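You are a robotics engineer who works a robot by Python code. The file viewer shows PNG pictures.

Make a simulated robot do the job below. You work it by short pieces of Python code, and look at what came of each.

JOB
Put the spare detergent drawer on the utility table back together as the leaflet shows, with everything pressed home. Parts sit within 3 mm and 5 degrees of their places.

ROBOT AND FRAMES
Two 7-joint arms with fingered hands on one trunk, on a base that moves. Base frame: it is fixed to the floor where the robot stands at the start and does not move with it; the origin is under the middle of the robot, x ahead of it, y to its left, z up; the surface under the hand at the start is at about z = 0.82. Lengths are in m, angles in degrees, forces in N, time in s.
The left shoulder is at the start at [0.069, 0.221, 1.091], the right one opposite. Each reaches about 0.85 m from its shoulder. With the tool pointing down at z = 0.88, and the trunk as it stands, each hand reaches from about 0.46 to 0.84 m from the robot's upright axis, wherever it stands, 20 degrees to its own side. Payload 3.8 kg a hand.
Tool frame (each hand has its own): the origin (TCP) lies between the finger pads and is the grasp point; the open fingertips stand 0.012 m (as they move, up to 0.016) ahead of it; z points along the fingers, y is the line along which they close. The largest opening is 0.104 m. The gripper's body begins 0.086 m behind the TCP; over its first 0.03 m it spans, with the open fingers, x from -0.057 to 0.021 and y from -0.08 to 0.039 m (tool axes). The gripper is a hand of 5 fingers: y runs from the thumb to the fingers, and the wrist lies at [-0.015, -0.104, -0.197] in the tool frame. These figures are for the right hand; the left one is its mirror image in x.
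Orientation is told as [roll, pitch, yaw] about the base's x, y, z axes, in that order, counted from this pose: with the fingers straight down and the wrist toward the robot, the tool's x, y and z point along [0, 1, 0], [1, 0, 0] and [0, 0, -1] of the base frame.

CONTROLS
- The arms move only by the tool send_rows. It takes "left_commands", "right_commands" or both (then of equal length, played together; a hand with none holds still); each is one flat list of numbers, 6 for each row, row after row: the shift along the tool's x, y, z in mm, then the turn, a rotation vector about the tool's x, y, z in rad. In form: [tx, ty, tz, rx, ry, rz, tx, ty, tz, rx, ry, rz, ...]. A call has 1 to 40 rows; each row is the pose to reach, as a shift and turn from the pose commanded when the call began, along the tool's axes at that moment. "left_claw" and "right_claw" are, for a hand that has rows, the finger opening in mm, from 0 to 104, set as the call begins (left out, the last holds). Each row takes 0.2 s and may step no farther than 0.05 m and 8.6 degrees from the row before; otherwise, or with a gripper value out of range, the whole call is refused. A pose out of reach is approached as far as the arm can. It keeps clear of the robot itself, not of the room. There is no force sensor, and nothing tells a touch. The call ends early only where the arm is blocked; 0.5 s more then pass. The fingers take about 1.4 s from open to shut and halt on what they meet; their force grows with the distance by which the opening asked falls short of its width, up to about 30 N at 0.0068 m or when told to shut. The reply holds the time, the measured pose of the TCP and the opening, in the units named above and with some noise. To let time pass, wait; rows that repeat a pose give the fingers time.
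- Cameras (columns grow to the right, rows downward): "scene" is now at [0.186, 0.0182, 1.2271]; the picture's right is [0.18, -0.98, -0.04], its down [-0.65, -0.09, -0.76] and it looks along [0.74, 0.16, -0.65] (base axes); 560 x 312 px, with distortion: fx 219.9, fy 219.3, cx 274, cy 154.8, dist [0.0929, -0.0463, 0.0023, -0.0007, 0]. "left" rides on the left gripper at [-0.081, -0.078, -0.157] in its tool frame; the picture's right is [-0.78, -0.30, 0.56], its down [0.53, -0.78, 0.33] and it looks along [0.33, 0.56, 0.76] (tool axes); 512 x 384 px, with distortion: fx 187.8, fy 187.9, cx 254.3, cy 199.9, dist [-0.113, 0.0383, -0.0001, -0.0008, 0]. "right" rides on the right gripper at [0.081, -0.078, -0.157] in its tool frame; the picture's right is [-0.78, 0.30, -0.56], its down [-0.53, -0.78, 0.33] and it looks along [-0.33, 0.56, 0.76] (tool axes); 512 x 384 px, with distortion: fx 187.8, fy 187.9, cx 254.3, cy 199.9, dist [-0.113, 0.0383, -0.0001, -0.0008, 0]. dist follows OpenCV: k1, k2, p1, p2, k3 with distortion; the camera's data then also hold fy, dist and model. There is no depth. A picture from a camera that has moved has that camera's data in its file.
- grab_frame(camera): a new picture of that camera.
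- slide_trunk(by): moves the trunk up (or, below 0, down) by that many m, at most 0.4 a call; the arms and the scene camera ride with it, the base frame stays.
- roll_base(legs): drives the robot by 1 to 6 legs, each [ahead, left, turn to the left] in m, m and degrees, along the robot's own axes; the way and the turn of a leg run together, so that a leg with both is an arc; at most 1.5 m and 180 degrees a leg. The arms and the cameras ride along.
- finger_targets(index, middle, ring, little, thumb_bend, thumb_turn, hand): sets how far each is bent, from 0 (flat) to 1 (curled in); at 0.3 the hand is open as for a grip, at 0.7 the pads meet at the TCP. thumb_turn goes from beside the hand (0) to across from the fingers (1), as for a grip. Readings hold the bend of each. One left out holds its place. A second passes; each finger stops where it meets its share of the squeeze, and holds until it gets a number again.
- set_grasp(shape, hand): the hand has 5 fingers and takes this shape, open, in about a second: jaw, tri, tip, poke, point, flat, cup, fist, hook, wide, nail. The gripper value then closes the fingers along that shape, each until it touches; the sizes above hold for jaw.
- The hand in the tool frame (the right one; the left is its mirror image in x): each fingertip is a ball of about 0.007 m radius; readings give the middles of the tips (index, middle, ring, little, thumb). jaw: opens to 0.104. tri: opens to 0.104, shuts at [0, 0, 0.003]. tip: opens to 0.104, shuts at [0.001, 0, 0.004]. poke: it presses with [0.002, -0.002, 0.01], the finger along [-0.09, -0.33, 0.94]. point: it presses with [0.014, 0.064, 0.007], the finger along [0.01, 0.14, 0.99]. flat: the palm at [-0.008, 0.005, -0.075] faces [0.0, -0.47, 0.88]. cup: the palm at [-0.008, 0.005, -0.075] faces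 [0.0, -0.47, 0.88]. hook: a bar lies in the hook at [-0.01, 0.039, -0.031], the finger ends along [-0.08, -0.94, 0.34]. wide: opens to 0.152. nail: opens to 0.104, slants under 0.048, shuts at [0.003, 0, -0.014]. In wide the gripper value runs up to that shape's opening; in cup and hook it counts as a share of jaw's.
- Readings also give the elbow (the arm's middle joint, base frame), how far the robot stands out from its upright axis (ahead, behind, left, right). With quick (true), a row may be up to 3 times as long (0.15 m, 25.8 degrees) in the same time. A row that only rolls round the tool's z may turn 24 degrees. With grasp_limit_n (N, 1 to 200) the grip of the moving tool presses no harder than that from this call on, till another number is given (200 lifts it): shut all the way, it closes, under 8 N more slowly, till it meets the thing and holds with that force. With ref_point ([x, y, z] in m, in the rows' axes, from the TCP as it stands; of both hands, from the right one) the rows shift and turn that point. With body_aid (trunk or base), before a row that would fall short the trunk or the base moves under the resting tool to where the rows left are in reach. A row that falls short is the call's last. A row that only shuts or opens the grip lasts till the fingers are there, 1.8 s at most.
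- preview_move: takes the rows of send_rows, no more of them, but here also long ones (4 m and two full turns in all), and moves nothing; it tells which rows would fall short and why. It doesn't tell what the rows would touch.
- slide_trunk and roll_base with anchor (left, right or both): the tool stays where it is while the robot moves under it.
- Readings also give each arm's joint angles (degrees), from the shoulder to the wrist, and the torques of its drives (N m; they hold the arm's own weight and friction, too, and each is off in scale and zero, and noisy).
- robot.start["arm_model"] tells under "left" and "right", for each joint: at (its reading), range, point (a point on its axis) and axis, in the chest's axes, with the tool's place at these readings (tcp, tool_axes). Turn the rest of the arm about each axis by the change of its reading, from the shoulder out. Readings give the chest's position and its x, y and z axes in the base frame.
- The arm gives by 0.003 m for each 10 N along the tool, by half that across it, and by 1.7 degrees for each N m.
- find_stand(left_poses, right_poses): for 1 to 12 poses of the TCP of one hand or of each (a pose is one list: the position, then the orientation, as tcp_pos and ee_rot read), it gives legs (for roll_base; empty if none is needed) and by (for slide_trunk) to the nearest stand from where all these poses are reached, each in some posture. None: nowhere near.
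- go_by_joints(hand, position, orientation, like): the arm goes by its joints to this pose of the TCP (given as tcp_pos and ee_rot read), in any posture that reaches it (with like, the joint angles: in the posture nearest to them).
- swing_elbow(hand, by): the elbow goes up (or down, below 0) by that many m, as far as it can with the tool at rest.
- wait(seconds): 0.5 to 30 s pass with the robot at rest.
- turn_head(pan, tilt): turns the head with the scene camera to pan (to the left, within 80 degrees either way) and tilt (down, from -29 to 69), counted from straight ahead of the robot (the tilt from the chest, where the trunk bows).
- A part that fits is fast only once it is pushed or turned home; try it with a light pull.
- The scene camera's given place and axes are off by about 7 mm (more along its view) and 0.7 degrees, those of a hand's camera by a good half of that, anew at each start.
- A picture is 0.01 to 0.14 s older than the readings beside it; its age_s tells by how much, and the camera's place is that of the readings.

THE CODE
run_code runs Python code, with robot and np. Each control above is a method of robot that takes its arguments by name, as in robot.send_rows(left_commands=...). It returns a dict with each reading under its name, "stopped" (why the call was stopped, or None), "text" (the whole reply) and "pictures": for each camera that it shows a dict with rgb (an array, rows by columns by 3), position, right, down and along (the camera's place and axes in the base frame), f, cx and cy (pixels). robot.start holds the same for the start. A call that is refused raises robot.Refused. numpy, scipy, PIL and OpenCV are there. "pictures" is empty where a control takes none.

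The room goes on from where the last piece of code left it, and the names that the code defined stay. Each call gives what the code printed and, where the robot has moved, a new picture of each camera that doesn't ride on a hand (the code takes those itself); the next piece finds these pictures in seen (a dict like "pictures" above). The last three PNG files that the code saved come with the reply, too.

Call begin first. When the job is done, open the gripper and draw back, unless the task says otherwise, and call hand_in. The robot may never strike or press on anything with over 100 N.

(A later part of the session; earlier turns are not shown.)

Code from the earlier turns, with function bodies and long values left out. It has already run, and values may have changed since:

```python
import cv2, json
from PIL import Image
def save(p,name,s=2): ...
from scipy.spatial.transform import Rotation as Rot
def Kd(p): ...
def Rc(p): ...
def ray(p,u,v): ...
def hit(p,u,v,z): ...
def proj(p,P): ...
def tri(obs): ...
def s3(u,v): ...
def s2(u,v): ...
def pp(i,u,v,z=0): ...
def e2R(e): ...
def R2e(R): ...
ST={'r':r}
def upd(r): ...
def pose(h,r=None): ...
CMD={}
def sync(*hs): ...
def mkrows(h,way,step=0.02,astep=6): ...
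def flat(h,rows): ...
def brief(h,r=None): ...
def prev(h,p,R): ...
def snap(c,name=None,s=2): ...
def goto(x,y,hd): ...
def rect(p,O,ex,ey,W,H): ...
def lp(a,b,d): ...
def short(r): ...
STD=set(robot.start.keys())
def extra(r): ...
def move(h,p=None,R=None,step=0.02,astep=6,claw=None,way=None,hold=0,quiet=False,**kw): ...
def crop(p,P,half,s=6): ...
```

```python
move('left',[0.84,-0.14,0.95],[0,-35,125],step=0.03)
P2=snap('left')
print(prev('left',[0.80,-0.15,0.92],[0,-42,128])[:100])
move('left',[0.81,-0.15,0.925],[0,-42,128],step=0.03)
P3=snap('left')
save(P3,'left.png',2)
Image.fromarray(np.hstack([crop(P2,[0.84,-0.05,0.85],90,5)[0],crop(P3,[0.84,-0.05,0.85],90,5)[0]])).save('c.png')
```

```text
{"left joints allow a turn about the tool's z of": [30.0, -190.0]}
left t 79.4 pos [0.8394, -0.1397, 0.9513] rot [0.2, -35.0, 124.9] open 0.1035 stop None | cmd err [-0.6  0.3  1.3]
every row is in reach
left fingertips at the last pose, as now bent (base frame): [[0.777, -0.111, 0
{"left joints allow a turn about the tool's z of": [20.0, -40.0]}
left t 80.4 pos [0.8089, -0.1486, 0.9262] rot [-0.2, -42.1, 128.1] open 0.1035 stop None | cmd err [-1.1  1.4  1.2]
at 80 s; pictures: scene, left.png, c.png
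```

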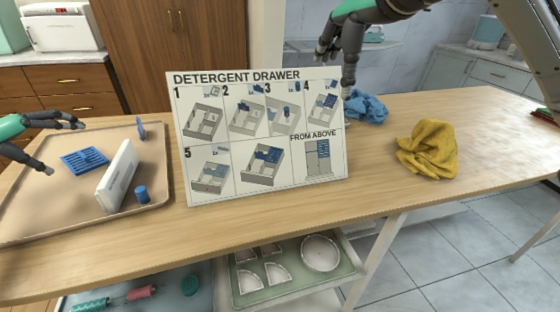

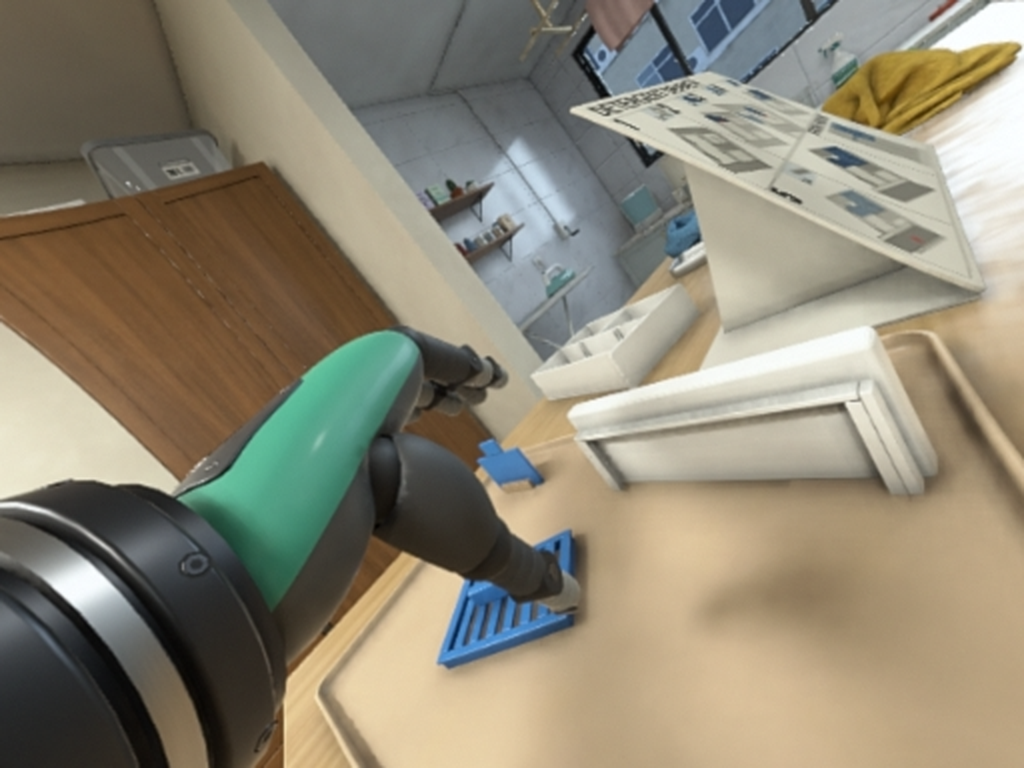

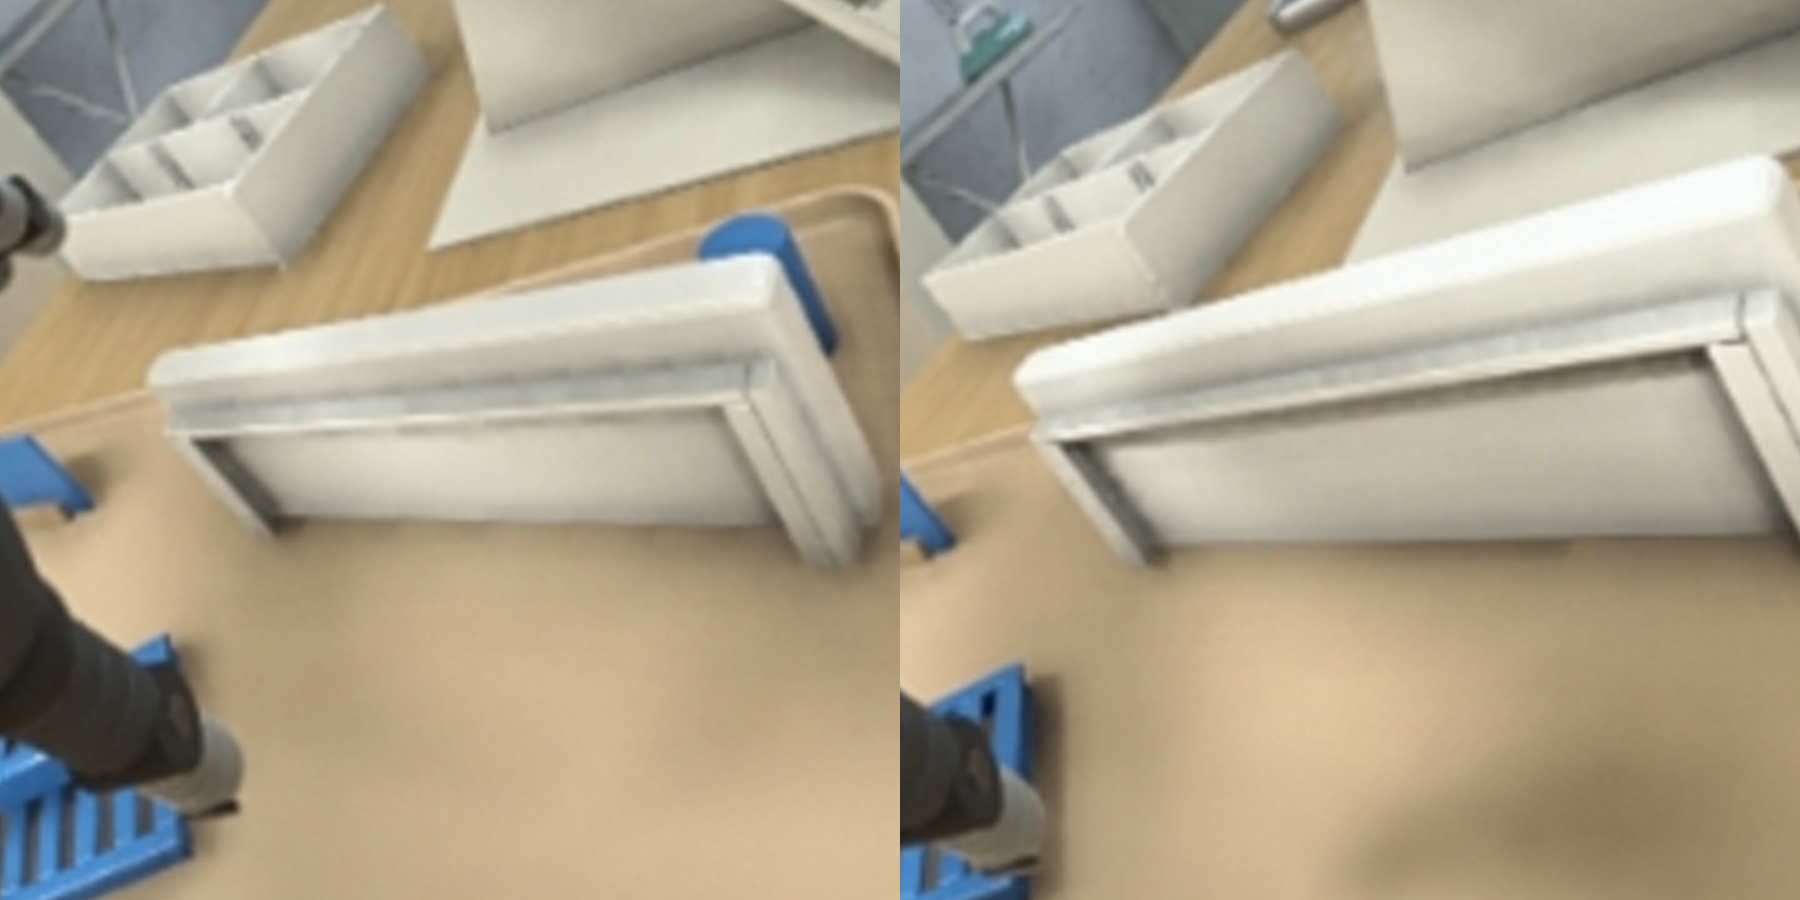

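```python
move('left',way=[([0.86,-0.15,1.02],e2R([0,-25,130])),([1.0,-0.07,1.12],e2R([0,-12,175]))],step=0.03)
L3=snap('left')
move('right',[1.0,0.37,1.13],[0,-14,180],step=0.03)
upd(robot.turn_head(pan=40,tilt=30))
goto(1.56,-1.0,180)
print(ST['r']['stands out'])
```

```text
{"left joints allow a turn about the tool's z of": [170.0, -150.0]}
left t 83.3 pos [0.9996, -0.0715, 1.1227] rot [-0.1, -12.3, 175.1] open 0.1035 stop None | cmd err [-0.4 -1.5  2.7]
{"right joints allow a turn about the tool's z of": [140.0, -180.0]}
right t 84.0 pos [1.0013, 0.3701, 1.1312] rot [-0.2, -14.3, 180.0] open 0.1039 stop None | cmd err [1.3 0.1 1.2]
None [1.5596, -1.0041, -180.1] 92.5
[0.59, 0.391, 0.538, 0.528]
at 93 s; pictures: scene
```

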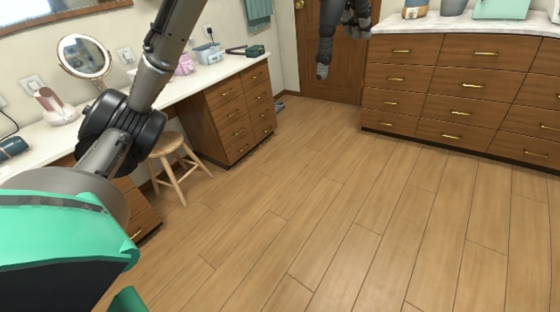

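```python
goto(0.75,-1.08,180)
r=upd(robot.roll_base(legs=[[0,0,90],[0,0,90]])); print(r['stopped'],r['robot x, y, heading'],r['stands out']); sync()
goto(0.25,-1.0,0); print(ST['r']['stands out'])
upd(robot.turn_head(pan=60,tilt=35))
```

```text
None [0.7582, -1.0887, 179.9] 99.7
None [0.7552, -1.0872, -1.1] [0.59, 0.36, 0.538, 0.529]
None [0.2489, -1.0031, 0.3] 111.5
[0.591, 0.358, 0.538, 0.528]
at 113 s; pictures: scene
```

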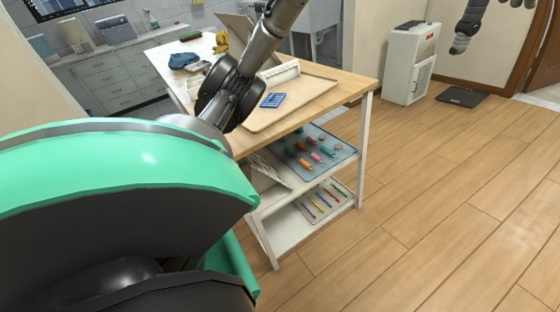

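```python
goto(0.095,-0.95,0); print(ST['r']['stands out'])
goto(0.09,-0.02,0); print(ST['r']['stands out'])
upd(robot.turn_head(pan=5,tilt=35)); S3=snap('scene','scene.png',3); brief('left'); brief('right')
```

```text
None [0.0927, -0.9451, 0.3] 114.6
[0.589, 0.354, 0.538, 0.528]
None [0.0886, -0.0243, 0.5] 119.9
[0.59, 0.354, 0.537, 0.529]
left t 121.6 pos [0.6086, 0.2046, 1.121] rot [0.0, -12.3, -4.6] open 0.1035 stop None | cmd err [ 0.   0.2 -0.1]
right t 121.6 pos [0.6098, -0.2372, 1.1319] rot [-0.1, -14.0, 0.3] open 0.1039 stop None | cmd err [0.  0.2 0.1]
at 122 s; pictures: scene, scene.png
```

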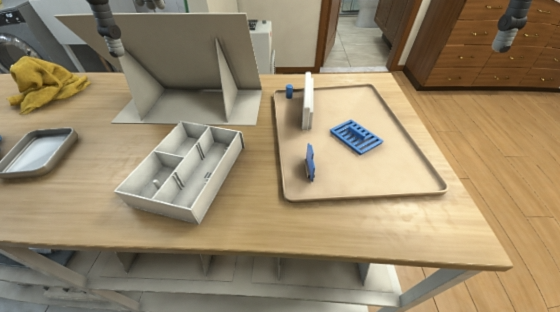

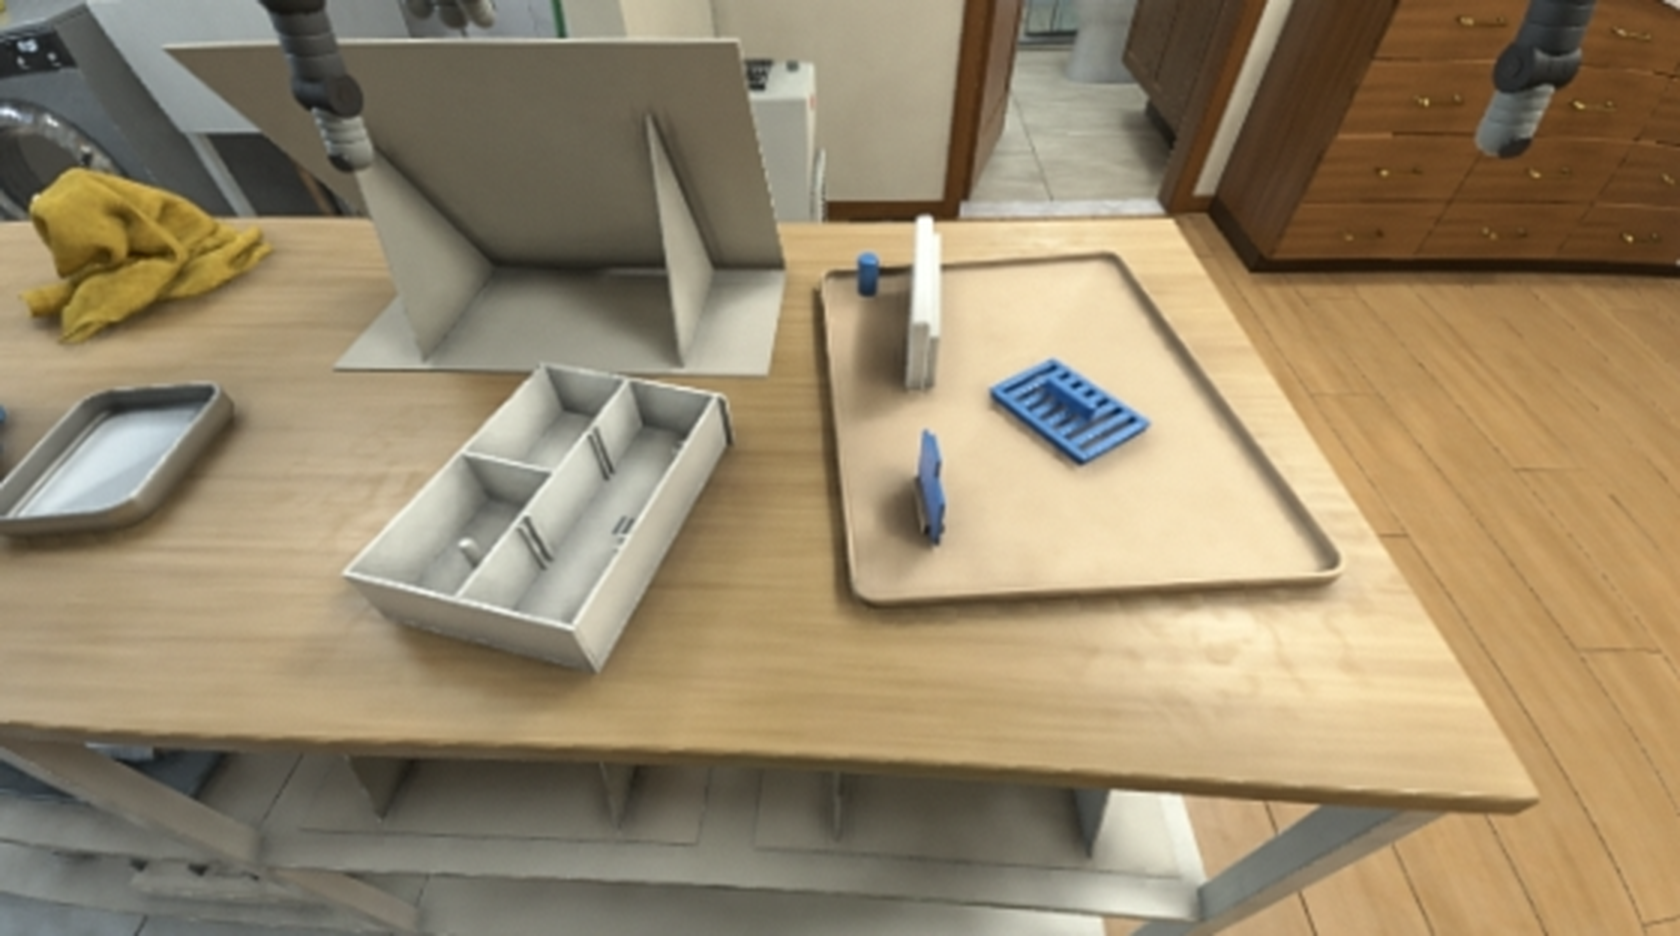

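```python
AM=robot.start['arm_model']
from scipy.optimize import least_squares
def fk_chest(h,q,allpts=False):
    m=AM[h]; R=np.eye(3); t=np.zeros(3); pts=[]
    for i in range(7):
        a=np.array(m['axis'][i]); a/=np.linalg.norm(a); c=np.array(m['point'][i])
        pts.append(R@c+t)
        Ri=Rot.from_rotvec(a*np.radians(q[i]-m['at'][i])).as_matrix()
        t=R@(c-Ri@c)+t; R=R@Ri
    o=(R@np.array(m['tcp'])+t,R@np.array(m['tool_axes']).T)
    return o+(np.array(pts),) if allpts else o
def chest(r=None):
    r=r or ST['r']; return np.array(r['chest position']),np.array(r['chest axes']).T
def fk(h,q,ch=None):
    c,C=ch or chest(); p,R,pts=fk_chest(h,q,True); return c+C@p,C@R,c+pts@C.T
for h in ('left','right'):
    p,R,pts=fk(h,ST['r'][h+'_joint angles']); print(p,R2e(R),pts[3],ST['r'][h+'_elbow'],ST['r'][h+'_tcp_pos'],ST['r'][h+'_ee_rot'])
def ik(h,p,R,q0=None,ch=None,margin=3):
    if np.shape(R)==(3,): R=e2R(R)
    rg=np.array(AM[h]['range']); lo,hi=rg[:,0]+margin,rg[:,1]-margin
    q0=np.clip(np.array(ST['r'][h+'_joint angles'] if q0 is None else q0,float),lo+.01,hi-.01)
    def f(q):
        a,B,_=fk(h,q,ch); return np.r_[(a-p)*1000,Rot.from_matrix(R.T@B).as_rotvec()*300,(q-q0)*0.01]
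    s=least_squares(f,q0,bounds=(lo,hi)); return s.x,np.linalg.norm(s.fun[:6])
print(chest())
for h,p_,e_ in [('left',[0.59,-0.06,0.89],[0,0,-80]),('left',[0.53,0.18,0.88],[0,0,-10]),('right',[0.59,-0.06,0.89],[0,0,100]),('right',[0.53,0.18,0.88],[0,0,-10]),('right',[0.91,0,0.85],[0,0,45]),('right',[0.84,-0.05,0.88],[0,0,90]),('right',[0.72,0.19,0.92],[0,0,-10]),('left',[0.84,-0.05,0.88],[0,0,-90])]:
    q,e=ik(h,np.array(p_),e_); print(h,p_,e_,np.round(q),round(e,1))
```

```text
[0.6074 0.2042 1.1217] [ -0.0725 -12.216   -4.6042] [0.3288 0.4363 1.0739] [0.3301, 0.4355, 1.0754] [0.6086, 0.2046, 1.121] [0.0, -12.3, -4.6]
[ 0.6092 -0.2373  1.1324] [ -0.074  -14.125    0.2886] [ 0.3452 -0.4711  1.08  ] [0.3446, -0.4713, 1.0826] [0.6098, -0.2372, 1.1319] [-0.1, -14.0, 0.3]
(array([ 0.1202, -0.0228,  1.1015]), array([[ 0.979 , -0.0047,  0.2036],
       [ 0.0046,  1.    ,  0.0009],
       [-0.2037,  0.    ,  0.979 ]]))
left [0.59, -0.06, 0.89] [0, 0, -80] [ 72.  24. -54.  97.  76. -78. -20.] 0.0
left [0.53, 0.18, 0.88] [0, 0, -10] [ 61.  77. -51. 139.  55. -72.  52.] 0.0
right [0.59, -0.06, 0.89] [0, 0, 100] [ 67.  28. -44.  93.  87. -92. -47.] 0.0
right [0.53, 0.18, 0.88] [0, 0, -10] [  82.  -15.  -78.   83.   30. -110.   93.] 0.0
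right [0.91, 0, 0.85] [0, 0, 45] [ 93.  -9. -44.  11.  61. -50. -34.] 70.0
right [0.84, -0.05, 0.88] [0, 0, 90] [ 97.  -3. -50.  11.  86. -78. -81.] 62.6
right [0.72, 0.19, 0.92] [0, 0, -10] [104. -20. -90.  43.  56. -78.  76.] 27.1
left [0.84, -0.05, 0.88] [0, 0, -90] [ 98.  -7. -72.  11. 107. -72. -78.] 71.7
at 122 s; pictures: none, as the robot has not moved
```

```python
import time,pickle
def snap(c,name=None,s=2):
    r=robot.grab_frame(camera=c); p=dict(r['pictures'][c]); p['cam']=c; p['t']=r['t']; p['base']=r['robot x, y, heading']
    p['tool']={h:pose(h,r) for h in ('left','right')}; p['tips']={h:np.array(r[h+'_fingertips']) for h in ('left','right')}
    ST['r']={**ST['r'],**{k:v for k,v in r.items() if k in STD and k!='pictures'}}
    if name: save(p,name,s)
    return p
def settle(t=0.5): upd(robot.wait(seconds=t))
VL=[([0.60,0.30,1.03],[0,-5,-5]),([0.62,0.33,0.96],[0,0,-20]),([0.58,0.33,0.95],[0,0,-50]),([0.55,0.25,0.96],[0,0,-80]),([0.62,0.2,0.97],[-15,5,-60]),([0.66,0.30,0.98],[0,10,-30]),([0.64,0.36,1.0],[15,0,10]),([0.60,0.12,0.98],[0,-10,-30]),([0.58,0.02,0.96],[0,-5,-60]),([0.66,0.05,1.0],[0,-15,-20])]
q=None
for p_,e_ in VL:
    q,e=ik('left',np.array(p_),e_,q); print(np.round(q),round(e,1),fk('left',q)[2][3])
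```

```text
[ 74.  81. -38. 119.  77. -77.  30.] 0.0 [0.2246 0.4841 1.0839]
[ 67.  80. -41. 107.  86. -68.   4.] 0.0 [0.226  0.4832 1.0722]
[ 63.  84. -40. 103. 109. -71. -34.] 0.0 [0.209  0.4872 1.0804]
[ 68.  73. -40. 105. 114. -85. -49.] 0.0 [0.2566 0.472  1.0536]
[ 81.  53. -49.  86. 103. -91. -22.] 0.0 [0.3466 0.4179 1.0442]
[ 85.  60. -51.  89.  84. -87.  -6.] 0.0 [0.3197 0.4416 1.0642]
[ 84.  69. -52. 108.  55. -92.  34.] 0.0 [0.2815 0.4638 1.0723]
[ 75.  63. -49. 126.  68. -69.  29.] 0.0 [0.3029 0.4484 1.0421]
[ 78.  45. -54. 115.  80. -72.   3.] 0.0 [0.3691 0.3886 1.0201]
[ 79.  42. -53. 116.  47. -78.  42.] 0.0 [0.3797 0.3762 1.0205]
at 122 s; pictures: none, as the robot has not moved
```

```python
CL=[]
for p_,e_ in VL:
    move('left',p_,e_,step=0.03,quiet=True); settle(); CL.append(snap('left'))
def sheet(ps,name,nc=4,s=1):
    ims=[p['rgb'] if isinstance(p,dict) else p for p in ps]
    while len(ims)%nc: ims.append(np.zeros_like(ims[0]))
    im=np.vstack([np.hstack(ims[i:i+nc]) for i in range(0,len(ims),nc)])
    Image.fromarray(cv2.resize(im,None,fx=s,fy=s,interpolation=cv2.INTER_CUBIC)).save(name)
sheet(CL,'c.png',4)
brief('left')
```

```text
Traceback (most recent call last):
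  File "code28", line 4, in <module>
    move('left',p_,e_,step=0.03,quiet=True); settle(); CL.append(snap('left'))
                                                                 ~~~~^^^^^^^^
  File "code27", line 4, in snap
    r=robot.grab_frame(camera=c); p=dict(r['pictures'][c]); p['cam']=c; p['t']=r['t']; p['base']=r['robot x, y, heading']
                                                                               ~^^^^^
KeyError: 't'
at 123 s; pictures: scene
```

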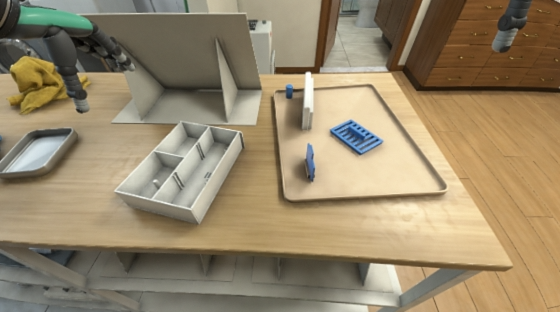

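```python
def snap(c,name=None,s=2):
    g=robot.grab_frame(camera=c); r=ST['r']; p=dict(g['pictures'][c]); p['cam']=c; p['t']=r['t']; p['base']=r['robot x, y, heading']
    p['tool']={h:pose(h,r) for h in ('left','right')}; p['tips']={h:np.array(r[h+'_fingertips']) for h in ('left','right')}
    if name: save(p,name,s)
    return p
print(robot.grab_frame(camera='left')['text'])
CL=[]
for p_,e_ in VL:
    move('left',p_,e_,step=0.03,quiet=True); settle(); CL.append(snap('left'))
def sheet(ps,name,nc=4,s=1):
    ims=[p['rgb'] if isinstance(p,dict) else p for p in ps]
    while len(ims)%nc: ims.append(np.zeros_like(ims[0]))
    im=np.vstack([np.hstack(ims[i:i+nc]) for i in range(0,len(ims),nc)])
    Image.fromarray(cv2.resize(im,None,fx=s,fy=s,interpolation=cv2.INTER_CUBIC)).save(name)
sheet(CL,'c.png',4)
brief('left')
for p in CL:
    t,R=p['tool']['left']; print(R.T@(p['position']-t),(R.T@Rc(p)).T.ravel())
```

```text
taken
left t 143.4 pos [0.6597, 0.0485, 0.9995] rot [0.0, -14.8, -20.0] open 0.1035 stop None | cmd err [-0.3 -1.5 -0.5]
[-0.0812 -0.078  -0.1578] [-0.7746 -0.2977  0.558   0.5371 -0.7755  0.3321  0.3338  0.557   0.7605]
[-0.0836 -0.0775 -0.1569] [-0.7767 -0.2959  0.5559  0.5332 -0.7787  0.3305  0.3351  0.5532  0.7627]
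[-0.0816 -0.0771 -0.1579] [-0.7755 -0.2967  0.5573  0.5351 -0.7774  0.3306  0.3352  0.5547  0.7616]
[-0.0807 -0.078  -0.1585] [-0.7752 -0.2957  0.5582  0.5358 -0.776   0.3328  0.3349  0.557   0.7599]
[-0.0827 -0.078  -0.1583] [-0.7761 -0.2987  0.5556  0.5354 -0.7775  0.33    0.3334  0.5536  0.7633]
[-0.0813 -0.078  -0.1591] [-0.7762 -0.2942  0.5577  0.5338 -0.7774  0.3327  0.3357  0.5558  0.7604]
[-0.0824 -0.0771 -0.1549] [-0.775  -0.2931  0.5599  0.5348 -0.7765  0.3335  0.337   0.5579  0.7585]
[-0.0802 -0.0782 -0.158 ] [-0.7762 -0.2949  0.5574  0.5342 -0.7772  0.3326  0.335   0.5558  0.7608]
[-0.0815 -0.0784 -0.1579] [-0.7763 -0.2977  0.5556  0.5359 -0.7758  0.3331  0.3321  0.5563  0.7617]
[-0.0795 -0.0794 -0.1581] [-0.7759 -0.2942  0.5581  0.5347 -0.7762  0.3342  0.3349  0.5577  0.7596]
at 143 s; pictures: scene
```

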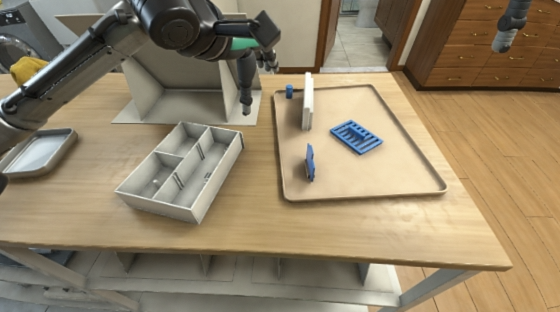

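```python
for p,(p_,e_) in zip(CL,VL):
    R=e2R(e_); print(R.T@(p['position']-p_),np.round(np.degrees(Rot.from_matrix((R.T@Rc(p)).T@(e2R(VL[0][1]).T@Rc(CL[0]))).as_rotvec()),2),(p['tool']['left'][0]-p_)*1000)
for i in range(4):
    settle(); p=snap('left'); print(p['position'],p['along'],ST['r']['left_tcp_pos'],ST['r']['left_ee_rot'])
sheet(CL[:6],'c.png',3,1.25); sheet(CL[6:],'c2.png',2,1.25)
```

```text
[-0.0792 -0.0781 -0.1594] [ 0. -0. -0.] [0.5 1.  1.5]
[-0.0827 -0.0779 -0.1581] [ 0.52  0.13 -0.11] [0.1 1.  1.3]
[-0.0819 -0.0784 -0.1593] [ 0.54 -0.02  0.07] [-1.6  0.8  1. ]
[-0.0835 -0.0789 -0.1588] [ 0.59  0.31 -0.17] [-2.3  1.2  0.3]
[-0.0827 -0.079  -0.1591] [0.64 0.03 0.04] [-0.3  1.4  0.8]
[-0.0812 -0.0787 -0.1595] [0.53 0.05 0.03] [-1.1  0.5  0.2]
[-0.0816 -0.0783 -0.1568] [0.38 0.11 0.02] [-1.6 -0.5  1.3]
[-0.0798 -0.0784 -0.161 ] [0.42 0.16 0.14] [-0.6  0.7  2.7]
[-0.0832 -0.0787 -0.1586] [0.39 0.09 0.36] [-1.8 -0.2  0.5]
[-0.081  -0.0788 -0.1579] [ 0.44  0.15 -0.04] [-0.3 -1.5 -0.5]
[0.5224 0.0131 1.1336] [ 0.803   0.0626 -0.5928] [0.6591, 0.0485, 1.0002] [0.1, -14.8, -20.1]
[0.5225 0.0131 1.1336] [ 0.8029  0.0627 -0.5928] [0.6591, 0.0486, 1.0002] [0.2, -14.9, -20.0]
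[0.5225 0.0131 1.1336] [ 0.8029  0.0627 -0.5928] [0.6591, 0.0486, 1.0002] [0.2, -14.9, -20.0]
[0.5225 0.0131 1.1336] [ 0.803   0.0627 -0.5928] [0.6591, 0.0485, 1.0002] [0.2, -14.9, -20.0]
at 145 s; pictures: scene, c.png, c2.png
```

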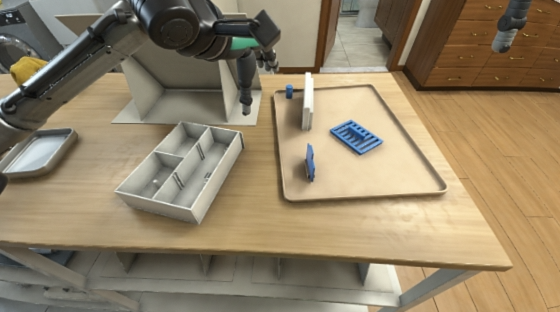

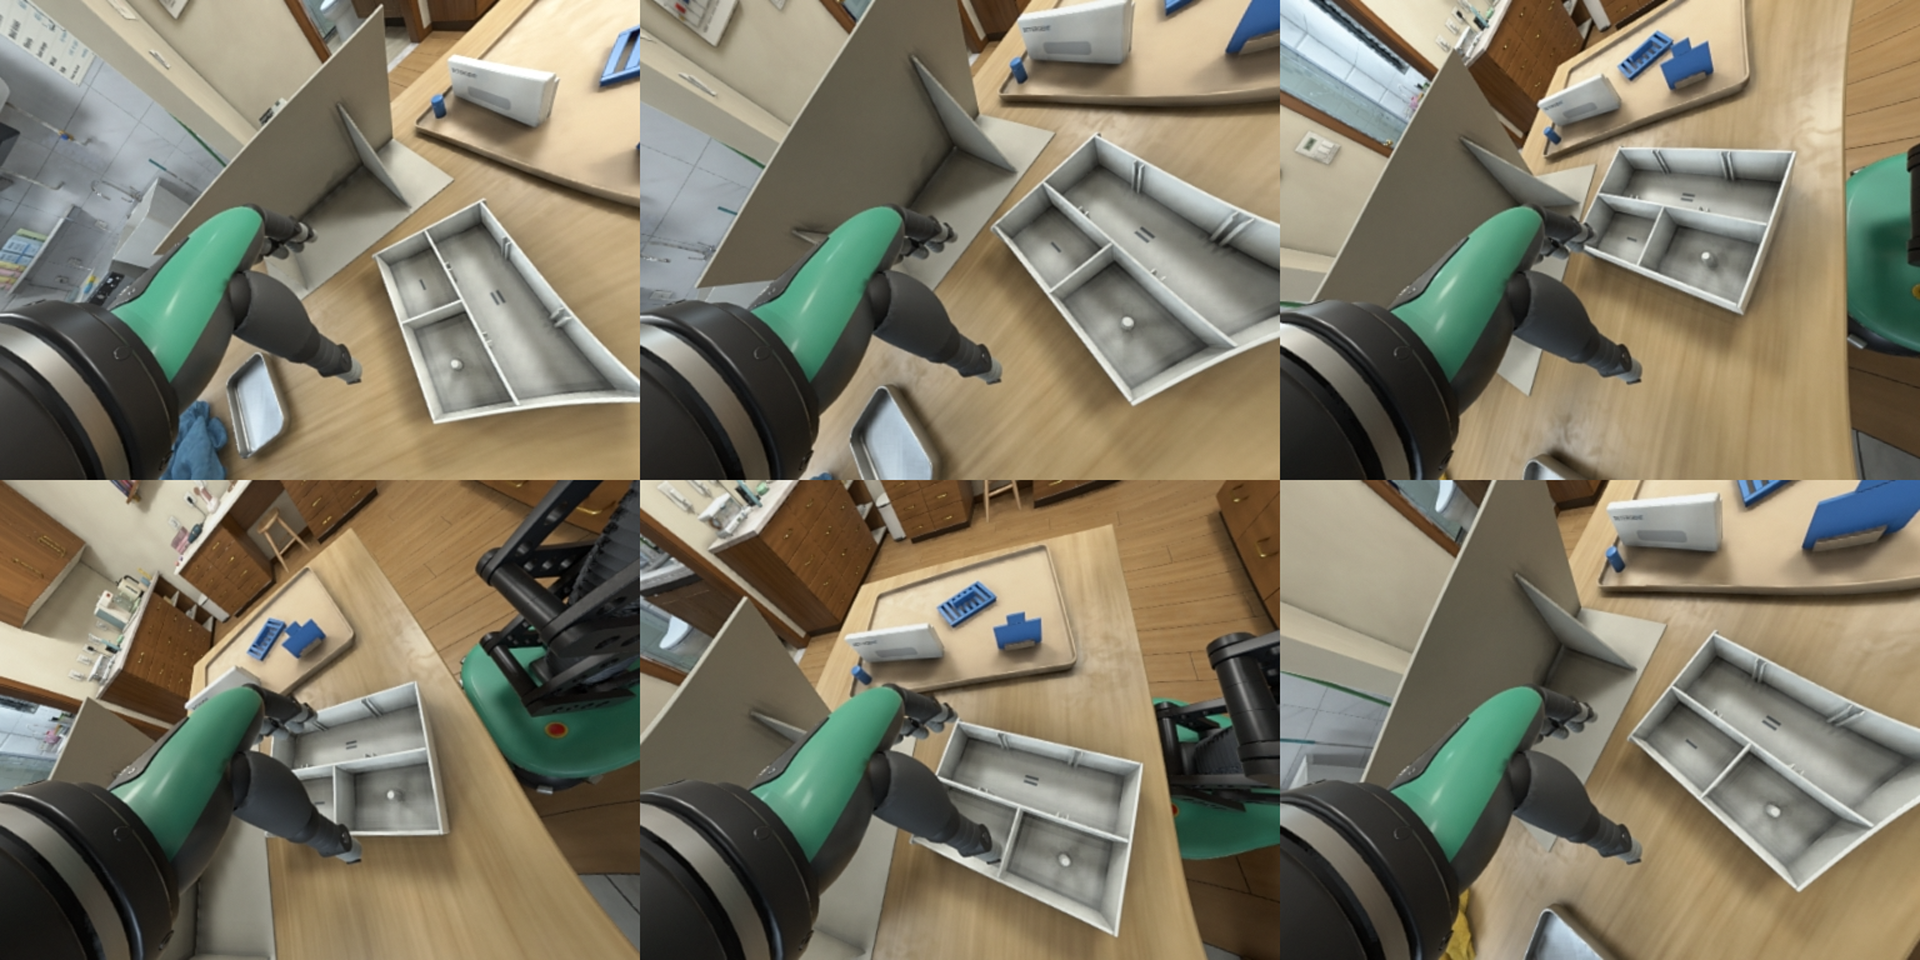

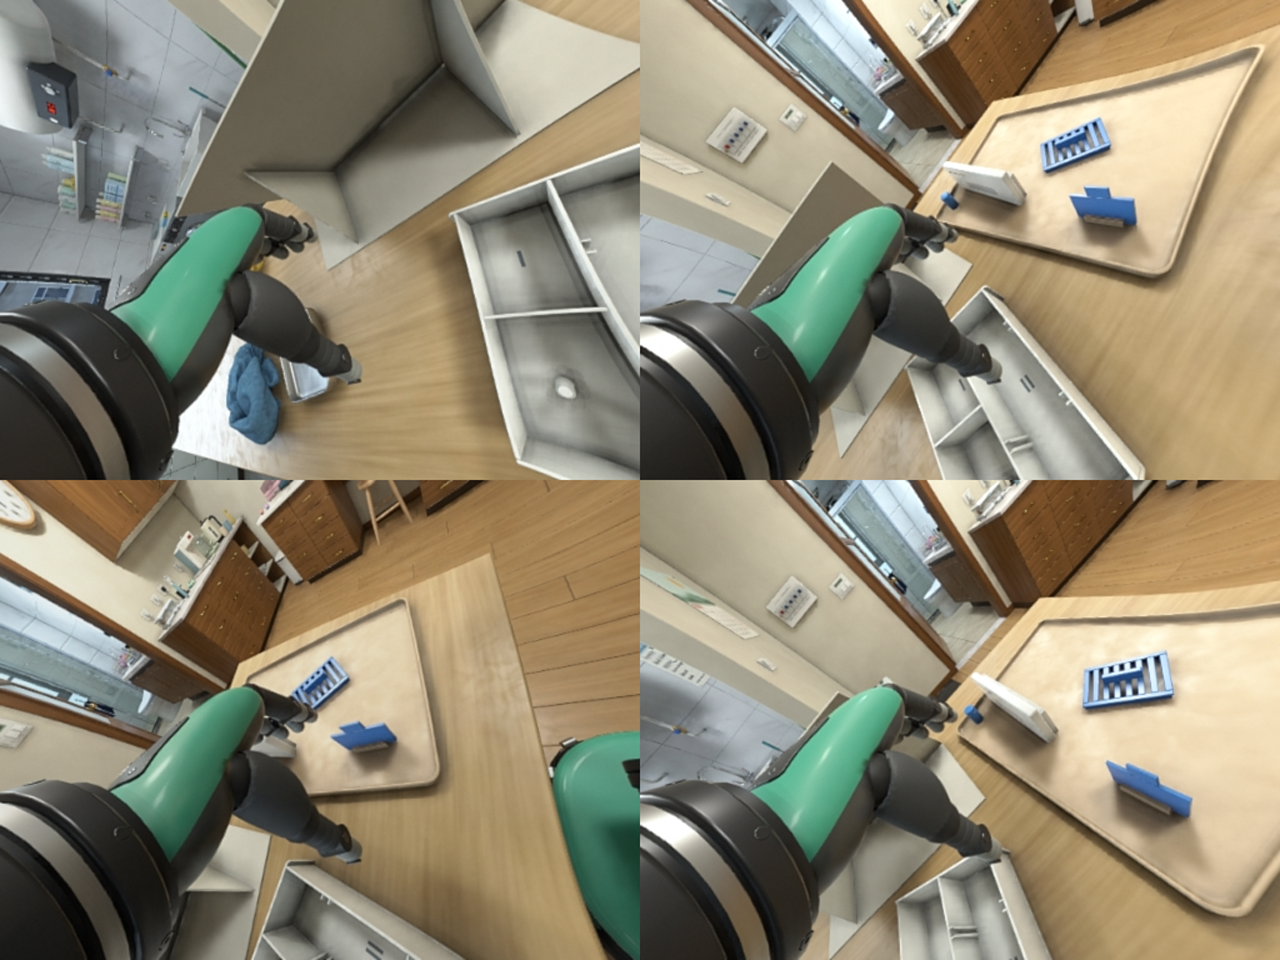

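```python
move('left',[0.60,0.42,1.08],[0,-12,0],step=0.035)
VR=[([0.66,-0.28,1.0],[0,-10,10]),([0.70,-0.22,0.96],[0,-5,40]),([0.72,-0.14,0.97],[0,-15,30]),([0.60,-0.14,0.96],[0,0,60]),([0.60,-0.02,0.97],[0,-5,20]),([0.62,0.06,0.96],[0,0,30]),([0.58,0.10,0.95],[0,0,60]),([0.55,0.16,0.96],[0,0,90]),([0.64,0.18,0.97],[15,5,60]),([0.64,0.12,0.98],[-5,8,35])]
q=None
for p_,e_ in VR:
    q,e=ik('right',np.array(p_),e_,q); print(np.round(q),round(e,1),fk('right',q)[2][3])
CR=[]
for p_,e_ in VR:
    move('right',p_,e_,step=0.03,quiet=True); settle(); CR.append(snap('right'))
sheet(CR[:6],'c.png',3,1.25); sheet(CR[6:],'c2.png',2,1.25)
```

```text
{"left joints allow a turn about the tool's z of": [90.0, -70.0]}
left t 148.1 pos [0.598, 0.422, 1.0803] rot [-0.4, -12.2, 0.2] open 0.1035 stop None | cmd err [-2.   2.   0.3]
[ 71.  66. -40. 115.  63. -74.  32.] 0.0 [ 0.2895 -0.5033  1.0432]
[ 74.  50. -43.  95.  77. -73.  -6.] 0.0 [ 0.3514 -0.4537  1.0161]
[ 72.  43. -45. 102.  57. -66.  16.] 0.0 [ 0.3702 -0.4255  0.996 ]
[ 71.  47. -42. 110.  83. -83.  -8.] 0.0 [ 0.3557 -0.4445  1.0031]
[ 76.  26. -53. 117.  42. -96.  48.] 0.0 [ 0.4148 -0.348   0.9889]
[ 81.  12. -57.  98.  45. -92.  38.] 0.0 [ 0.4379 -0.2785  1.0026]
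[ 78.  10. -55.  97.  59. -84.  12.] 0.0 [ 0.4349 -0.2676  0.9906]
[ 81.  -2. -54.  82.  72. -85. -18.] 0.0 [ 0.4382 -0.2073  1.0046]
[ 91. -13. -51.  49.  70. -81.  -1.] 0.0 [ 0.4386 -0.1557  1.0598]
[ 93.  -4. -61.  73.  51. -93.  28.] 0.0 [ 0.4484 -0.1959  1.0606]
at 169 s; pictures: scene, c.png, c2.png
```

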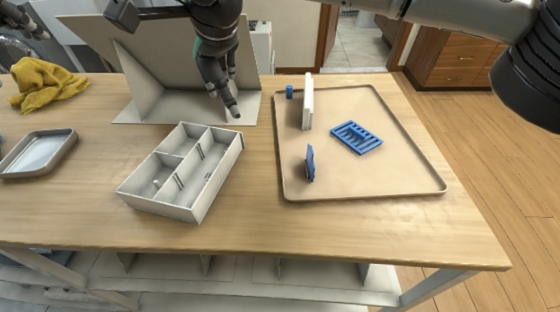

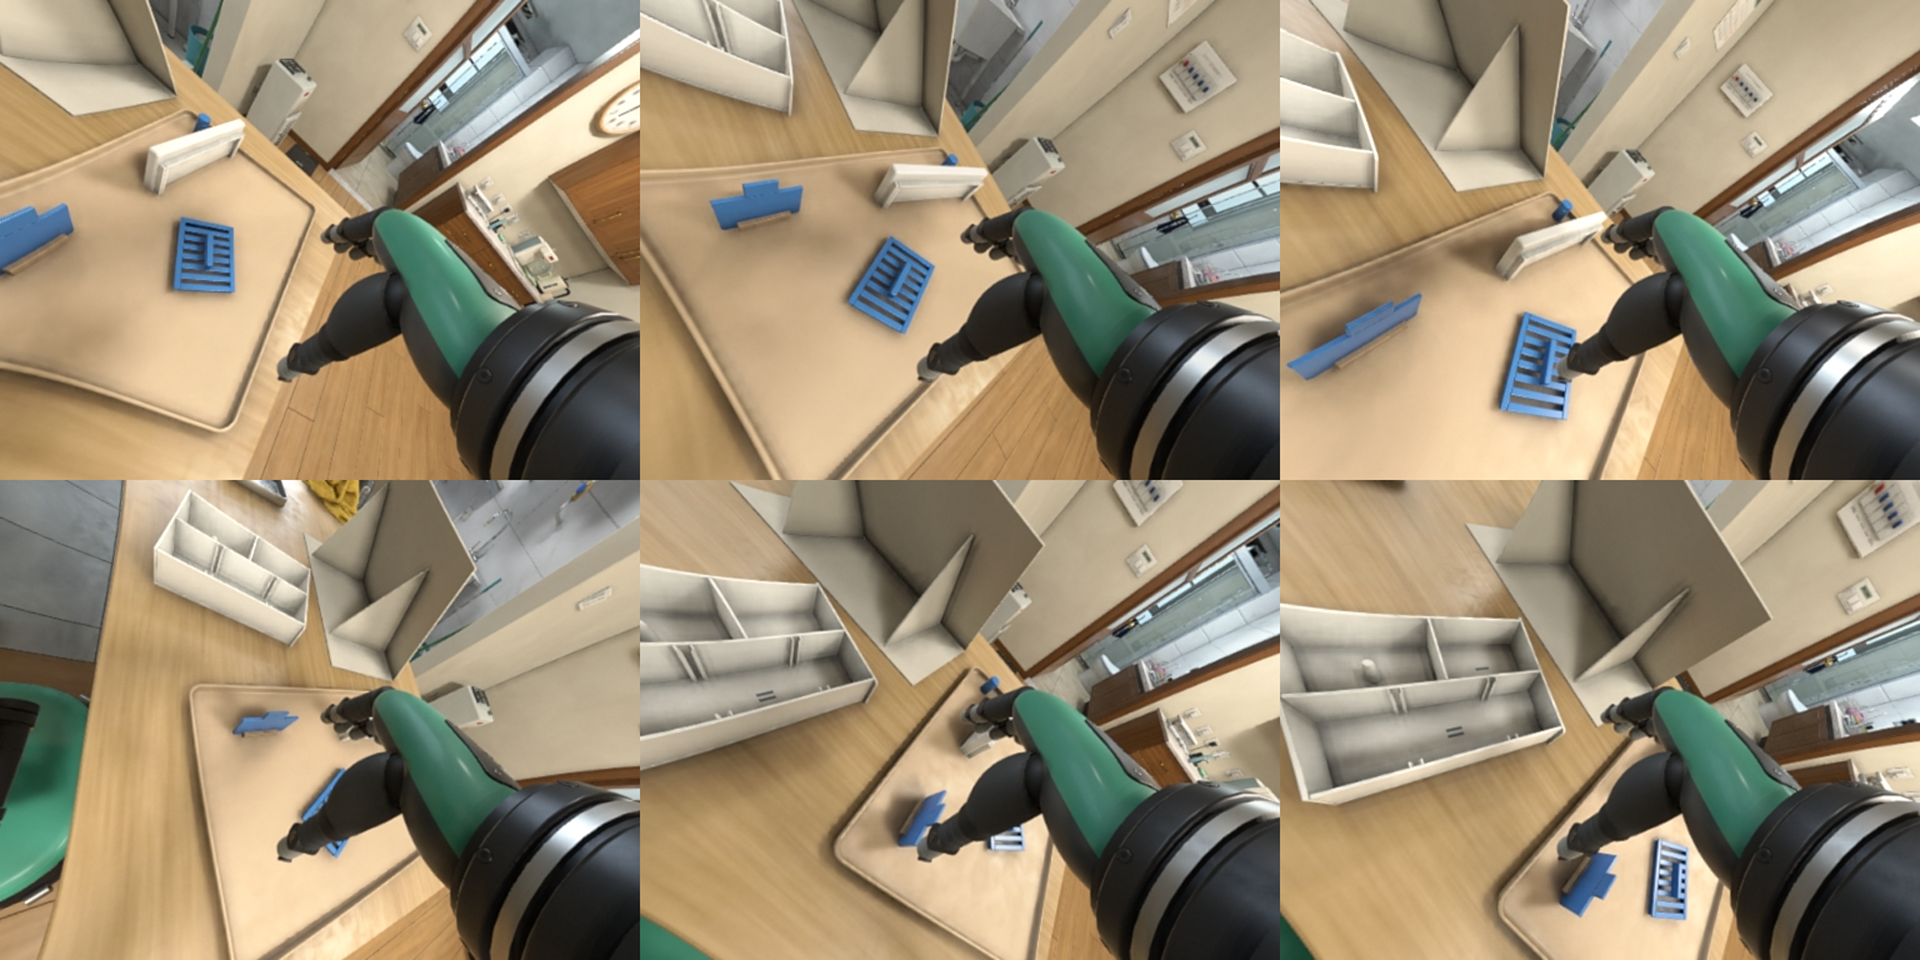

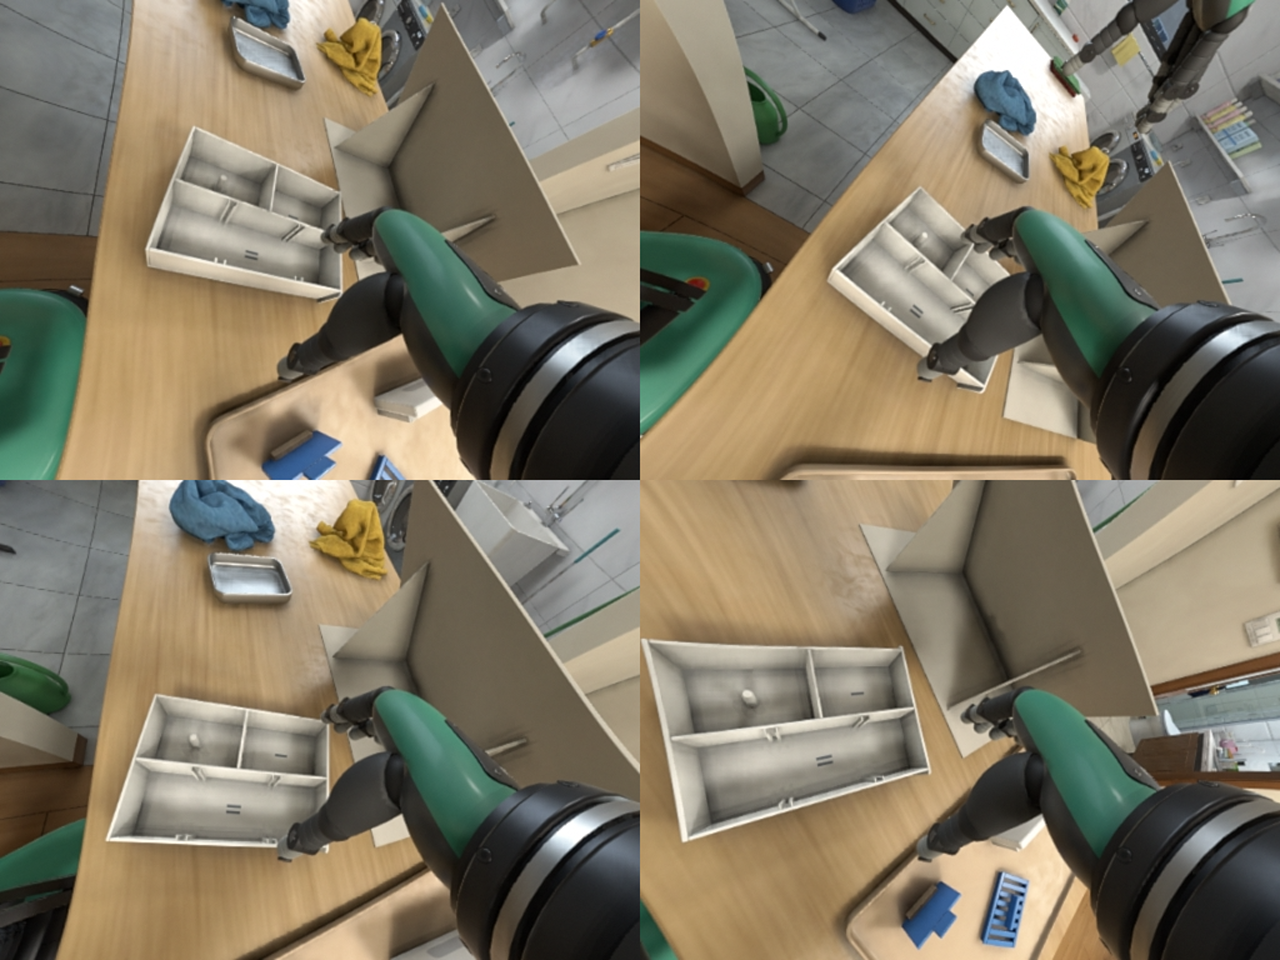

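```python
move('right',[0.60,-0.35,1.08],[0,-12,10],step=0.035)
CS=[]
for pan,tilt in [(5,35),(30,40),(-20,35),(15,50),(0,20)]:
    upd(robot.turn_head(pan=pan,tilt=tilt)); settle(); CS.append(snap('scene'))
upd(robot.turn_head(pan=15,tilt=42))
ALL=CL+CR+CS
def handmask(c,ps):
    m=np.zeros((384,512),np.uint8)
    poly=np.array([(0,232),(82,236),(150,175),(195,155),(240,165),(262,190),(250,215),(225,222),(295,280),(298,315),(255,312),(185,280),(150,335),(145,384),(0,384)])
    if c=='right': poly[:,0]=511-poly[:,0]
    cv2.fillPoly(m,[poly],255); return cv2.dilate(m,np.ones((7,7),np.uint8))
HM={c:handmask(c,None) for c in ('left','right')}
sift=cv2.SIFT_create(contrastThreshold=0.02)
for p in ALL:
    g=cv2.cvtColor(p['rgb'],cv2.COLOR_RGB2GRAY); g2=cv2.resize(g,None,fx=2,fy=2,interpolation=cv2.INTER_CUBIC)
    m=255-HM[p['cam']] if p['cam']!='scene' else np.full(g.shape,255,np.uint8)
    k,d=sift.detectAndCompute(g2,cv2.resize(m,None,fx=2,fy=2,interpolation=cv2.INTER_NEAREST))
    p['kp']=(np.array([x.pt for x in k])-0.25+.5)/2-.5; p['ks']=np.array([x.size/2 for x in k]); p['de']=np.sqrt(d/d.sum(1,keepdims=True))
    K,dd=Kd(p); xy=cv2.undistortPointsIter(p['kp'].reshape(-1,1,2),K,dd,None,None,(3,100,1e-9)).reshape(-1,2)
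    w=np.c_[xy,np.ones(len(xy))]; p['kr']=w/np.linalg.norm(w,axis=1,keepdims=True)
print([len(p['kp']) for p in ALL])
M=[]
for i,a in enumerate(ALL):
    for j,b in enumerate(ALL):
        if j<=i: continue
        D=a['de']@b['de'].T; o=np.argsort(-D,1)[:,:2]; d1=np.sqrt(np.maximum(2-2*D[np.arange(len(o)),o[:,0]],0)); d2=np.sqrt(np.maximum(2-2*D[np.arange(len(o)),o[:,1]],0))
        ok=(d1<0.75*d2)&(D.argmax(0)[o[:,0]]==np.arange(len(o)))
        for s in np.where(ok)[0]:
            t=o[s,0]; wa=Rc(a)@a['kr'][s]; wb=Rc(b)@b['kr'][t]; bl=b['position']-a['position']
            if np.linalg.norm(bl)<0.03: continue
            n=np.cross(bl,wa); n/=np.linalg.norm(n)
            if abs(n@wb)<0.04 and a['ks'][s]<8: M.append((i,s,j,t))
print(len(M))
```

```text
{"right joints allow a turn about the tool's z of": [160.0, -180.0]}
right t 172.0 pos [0.6003, -0.3501, 1.0795] rot [0.0, -12.1, 10.0] open 0.1039 stop None | cmd err [ 0.3 -0.1 -0.5]
[1142, 721, 1076, 1533, 1296, 586, 884, 1241, 1312, 1257, 1244, 1028, 1014, 884, 935, 746, 1015, 1287, 888, 698, 1461, 1620, 1712, 1542, 1857]
7877
at 182 s; pictures: scene
```

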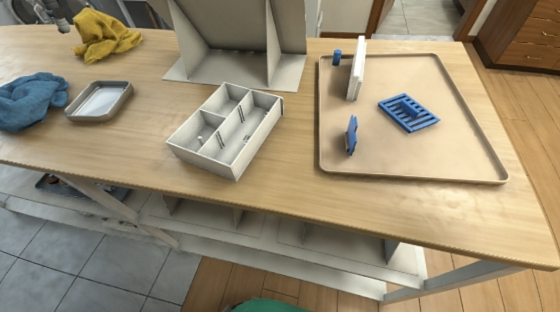

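```python
M=np.array(M); CI={'left':0,'right':1,'scene':2}
ci=np.array([CI[p['cam']] for p in ALL])
def ortho(R):
    u,_,v=np.linalg.svd(R); return u@v
R_all=np.array([ortho(Rc(p)) for p in ALL]); t_all=np.array([p['position'] for p in ALL])
ka=np.array([ALL[i]['kr'][s] for i,s,j,t in M]); kb=np.array([ALL[j]['kr'][t] for i,s,j,t in M])
def poses(x,y=None):
    x=x.reshape(3,6)[ci]
    if y is not None: x=x+y.reshape(-1,6)
    return R_all@Rot.from_rotvec(x[:,3:]*1e-3).as_matrix(), t_all+np.einsum('nij,nj->ni',R_all,x[:,:3]*1e-3)
def epi(x,y=None):
    R,t=poses(x,y); wa=np.einsum('nij,nj->ni',R[M[:,0]],ka); wb=np.einsum('nij,nj->ni',R[M[:,2]],kb); bl=t[M[:,2]]-t[M[:,0]]
    na=np.cross(bl,wa); nb=np.cross(bl,wb)
    return 190*(na*wb).sum(1)/np.sqrt((na**2).sum(1)+(nb**2).sum(1))
x=np.zeros(18)
for fs in (1.0,0.3):
    s=least_squares(lambda x:np.r_[epi(x),x*0.02],x,loss='cauchy',f_scale=fs); x=s.x
    print(x.reshape(3,6),np.median(abs(epi(x))),np.median(abs(epi(x*0))))
print(np.sqrt(np.diag(np.linalg.inv(s.jac.T@s.jac))).reshape(3,6)*0.25)
s=least_squares(lambda z:np.r_[epi(z[:18],z[18:]),z[:18]*0.02,z[18:]*0.2],np.r_[x,np.zeros(6*len(ALL))],loss='cauchy',f_scale=0.3)
print(s.x[:18].reshape(3,6),np.median(abs(epi(s.x[:18],s.x[18:]))));print(np.round(s.x[18:].reshape(-1,6),1))
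X0=x.copy()
```

```text
[[-1.6444  0.1013  3.3265 -4.6448 -3.2814  0.2551]
 [ 2.4804 -2.1688  0.5016 -5.1458 -4.0621  0.3437]
 [ 4.2823 -0.2663 -0.3582  5.6919 -9.9069  8.8614]] 0.2417671476987305 0.538168865232713
[[ -1.7241   0.018    3.3223  -4.8712  -3.3167   0.1183]
 [  2.6858  -2.1955   0.3858  -5.1858  -4.3314  -0.1178]
 [  4.8005  -0.376   -0.6163   5.4656 -10.4411   8.7276]] 0.24024329820843687 0.538168865232713
[[0.1737 0.1759 0.1862 0.2817 0.2535 0.216 ]
 [0.1907 0.1593 0.1974 0.2617 0.2886 0.212 ]
 [0.2195 0.2592 0.2419 0.3115 0.2985 0.1719]]
[[ -0.6265   0.2898   5.3376  -5.2021  -3.6709  -1.1484]
 [  2.7805  -0.5089   2.4201  -4.2204  -5.2053  -0.0619]
 [  6.2762   0.8978   1.6268   6.0882 -11.1772   9.0465]] 0.15387245844353112
[[ 0.2  0.2 -0.1 -0.6  2.  -1.2]
 [-0.5  0.6 -0.4  0.1 -0.7  1.4]
 [ 0.1  0.3 -0.4  1.2 -0.2  0.2]
 [ 0.4 -0.7  0.9 -1.2  0.1 -1.8]
 [-0.7  0.5  0.6  1.8 -1.  -0. ]
 [ 0.4  0.5  0.9  3.4  0.6 -0.2]
 [-1.1  0.  -1.1  0.1  0.  -0.4]
 [ 1.2 -0.2  0.  -0.2  1.9  0.1]
 [-0.4 -0.8 -0.1 -1.3 -0.6  0.5]
 [ 0.4 -0.8 -0.1 -0.1 -0.1  0.6]
 [-0.9 -0.4  0.2 -0.5  1.1 -0.6]
 [ 0.5  0.1 -0.3  1.6  0.4 -0.3]
 [-0.8  0.6  0.1 -1.6 -1.   0. ]
 [-0.5 -0.1  1.8 -0.7 -0.7  0.1]
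 [ 0.7 -0.3  1.1  0.3  0.4 -0.8]
 [ 0.5 -0.5 -0.3  1.2 -0.8 -0.4]
 [-0.2 -0.7 -0.4 -0.4  0.1 -0.3]
 [ 1.1  1.2  0.1  0.3  1.5  0.6]
 [ 0.1  1.1 -0.1  0.4 -3.3  1. ]
 [-0.3 -0.3 -1.6 -0.4  0.1  1.4]
 [-0.4  0.2  0.3  0.4  0.3  0.7]
 [-0.3 -0.   0.4  0.8  0.8 -0.4]
 [ 0.9  0.5 -0.8 -0.1 -1.2  0.5]
 [ 0.3 -0.2 -0.4 -0.3 -0.8 -0.2]
 [-0.3 -0.5  0.4 -0.8  0.4 -0.4]]
at 182 s; pictures: none, as the robot has not moved
```

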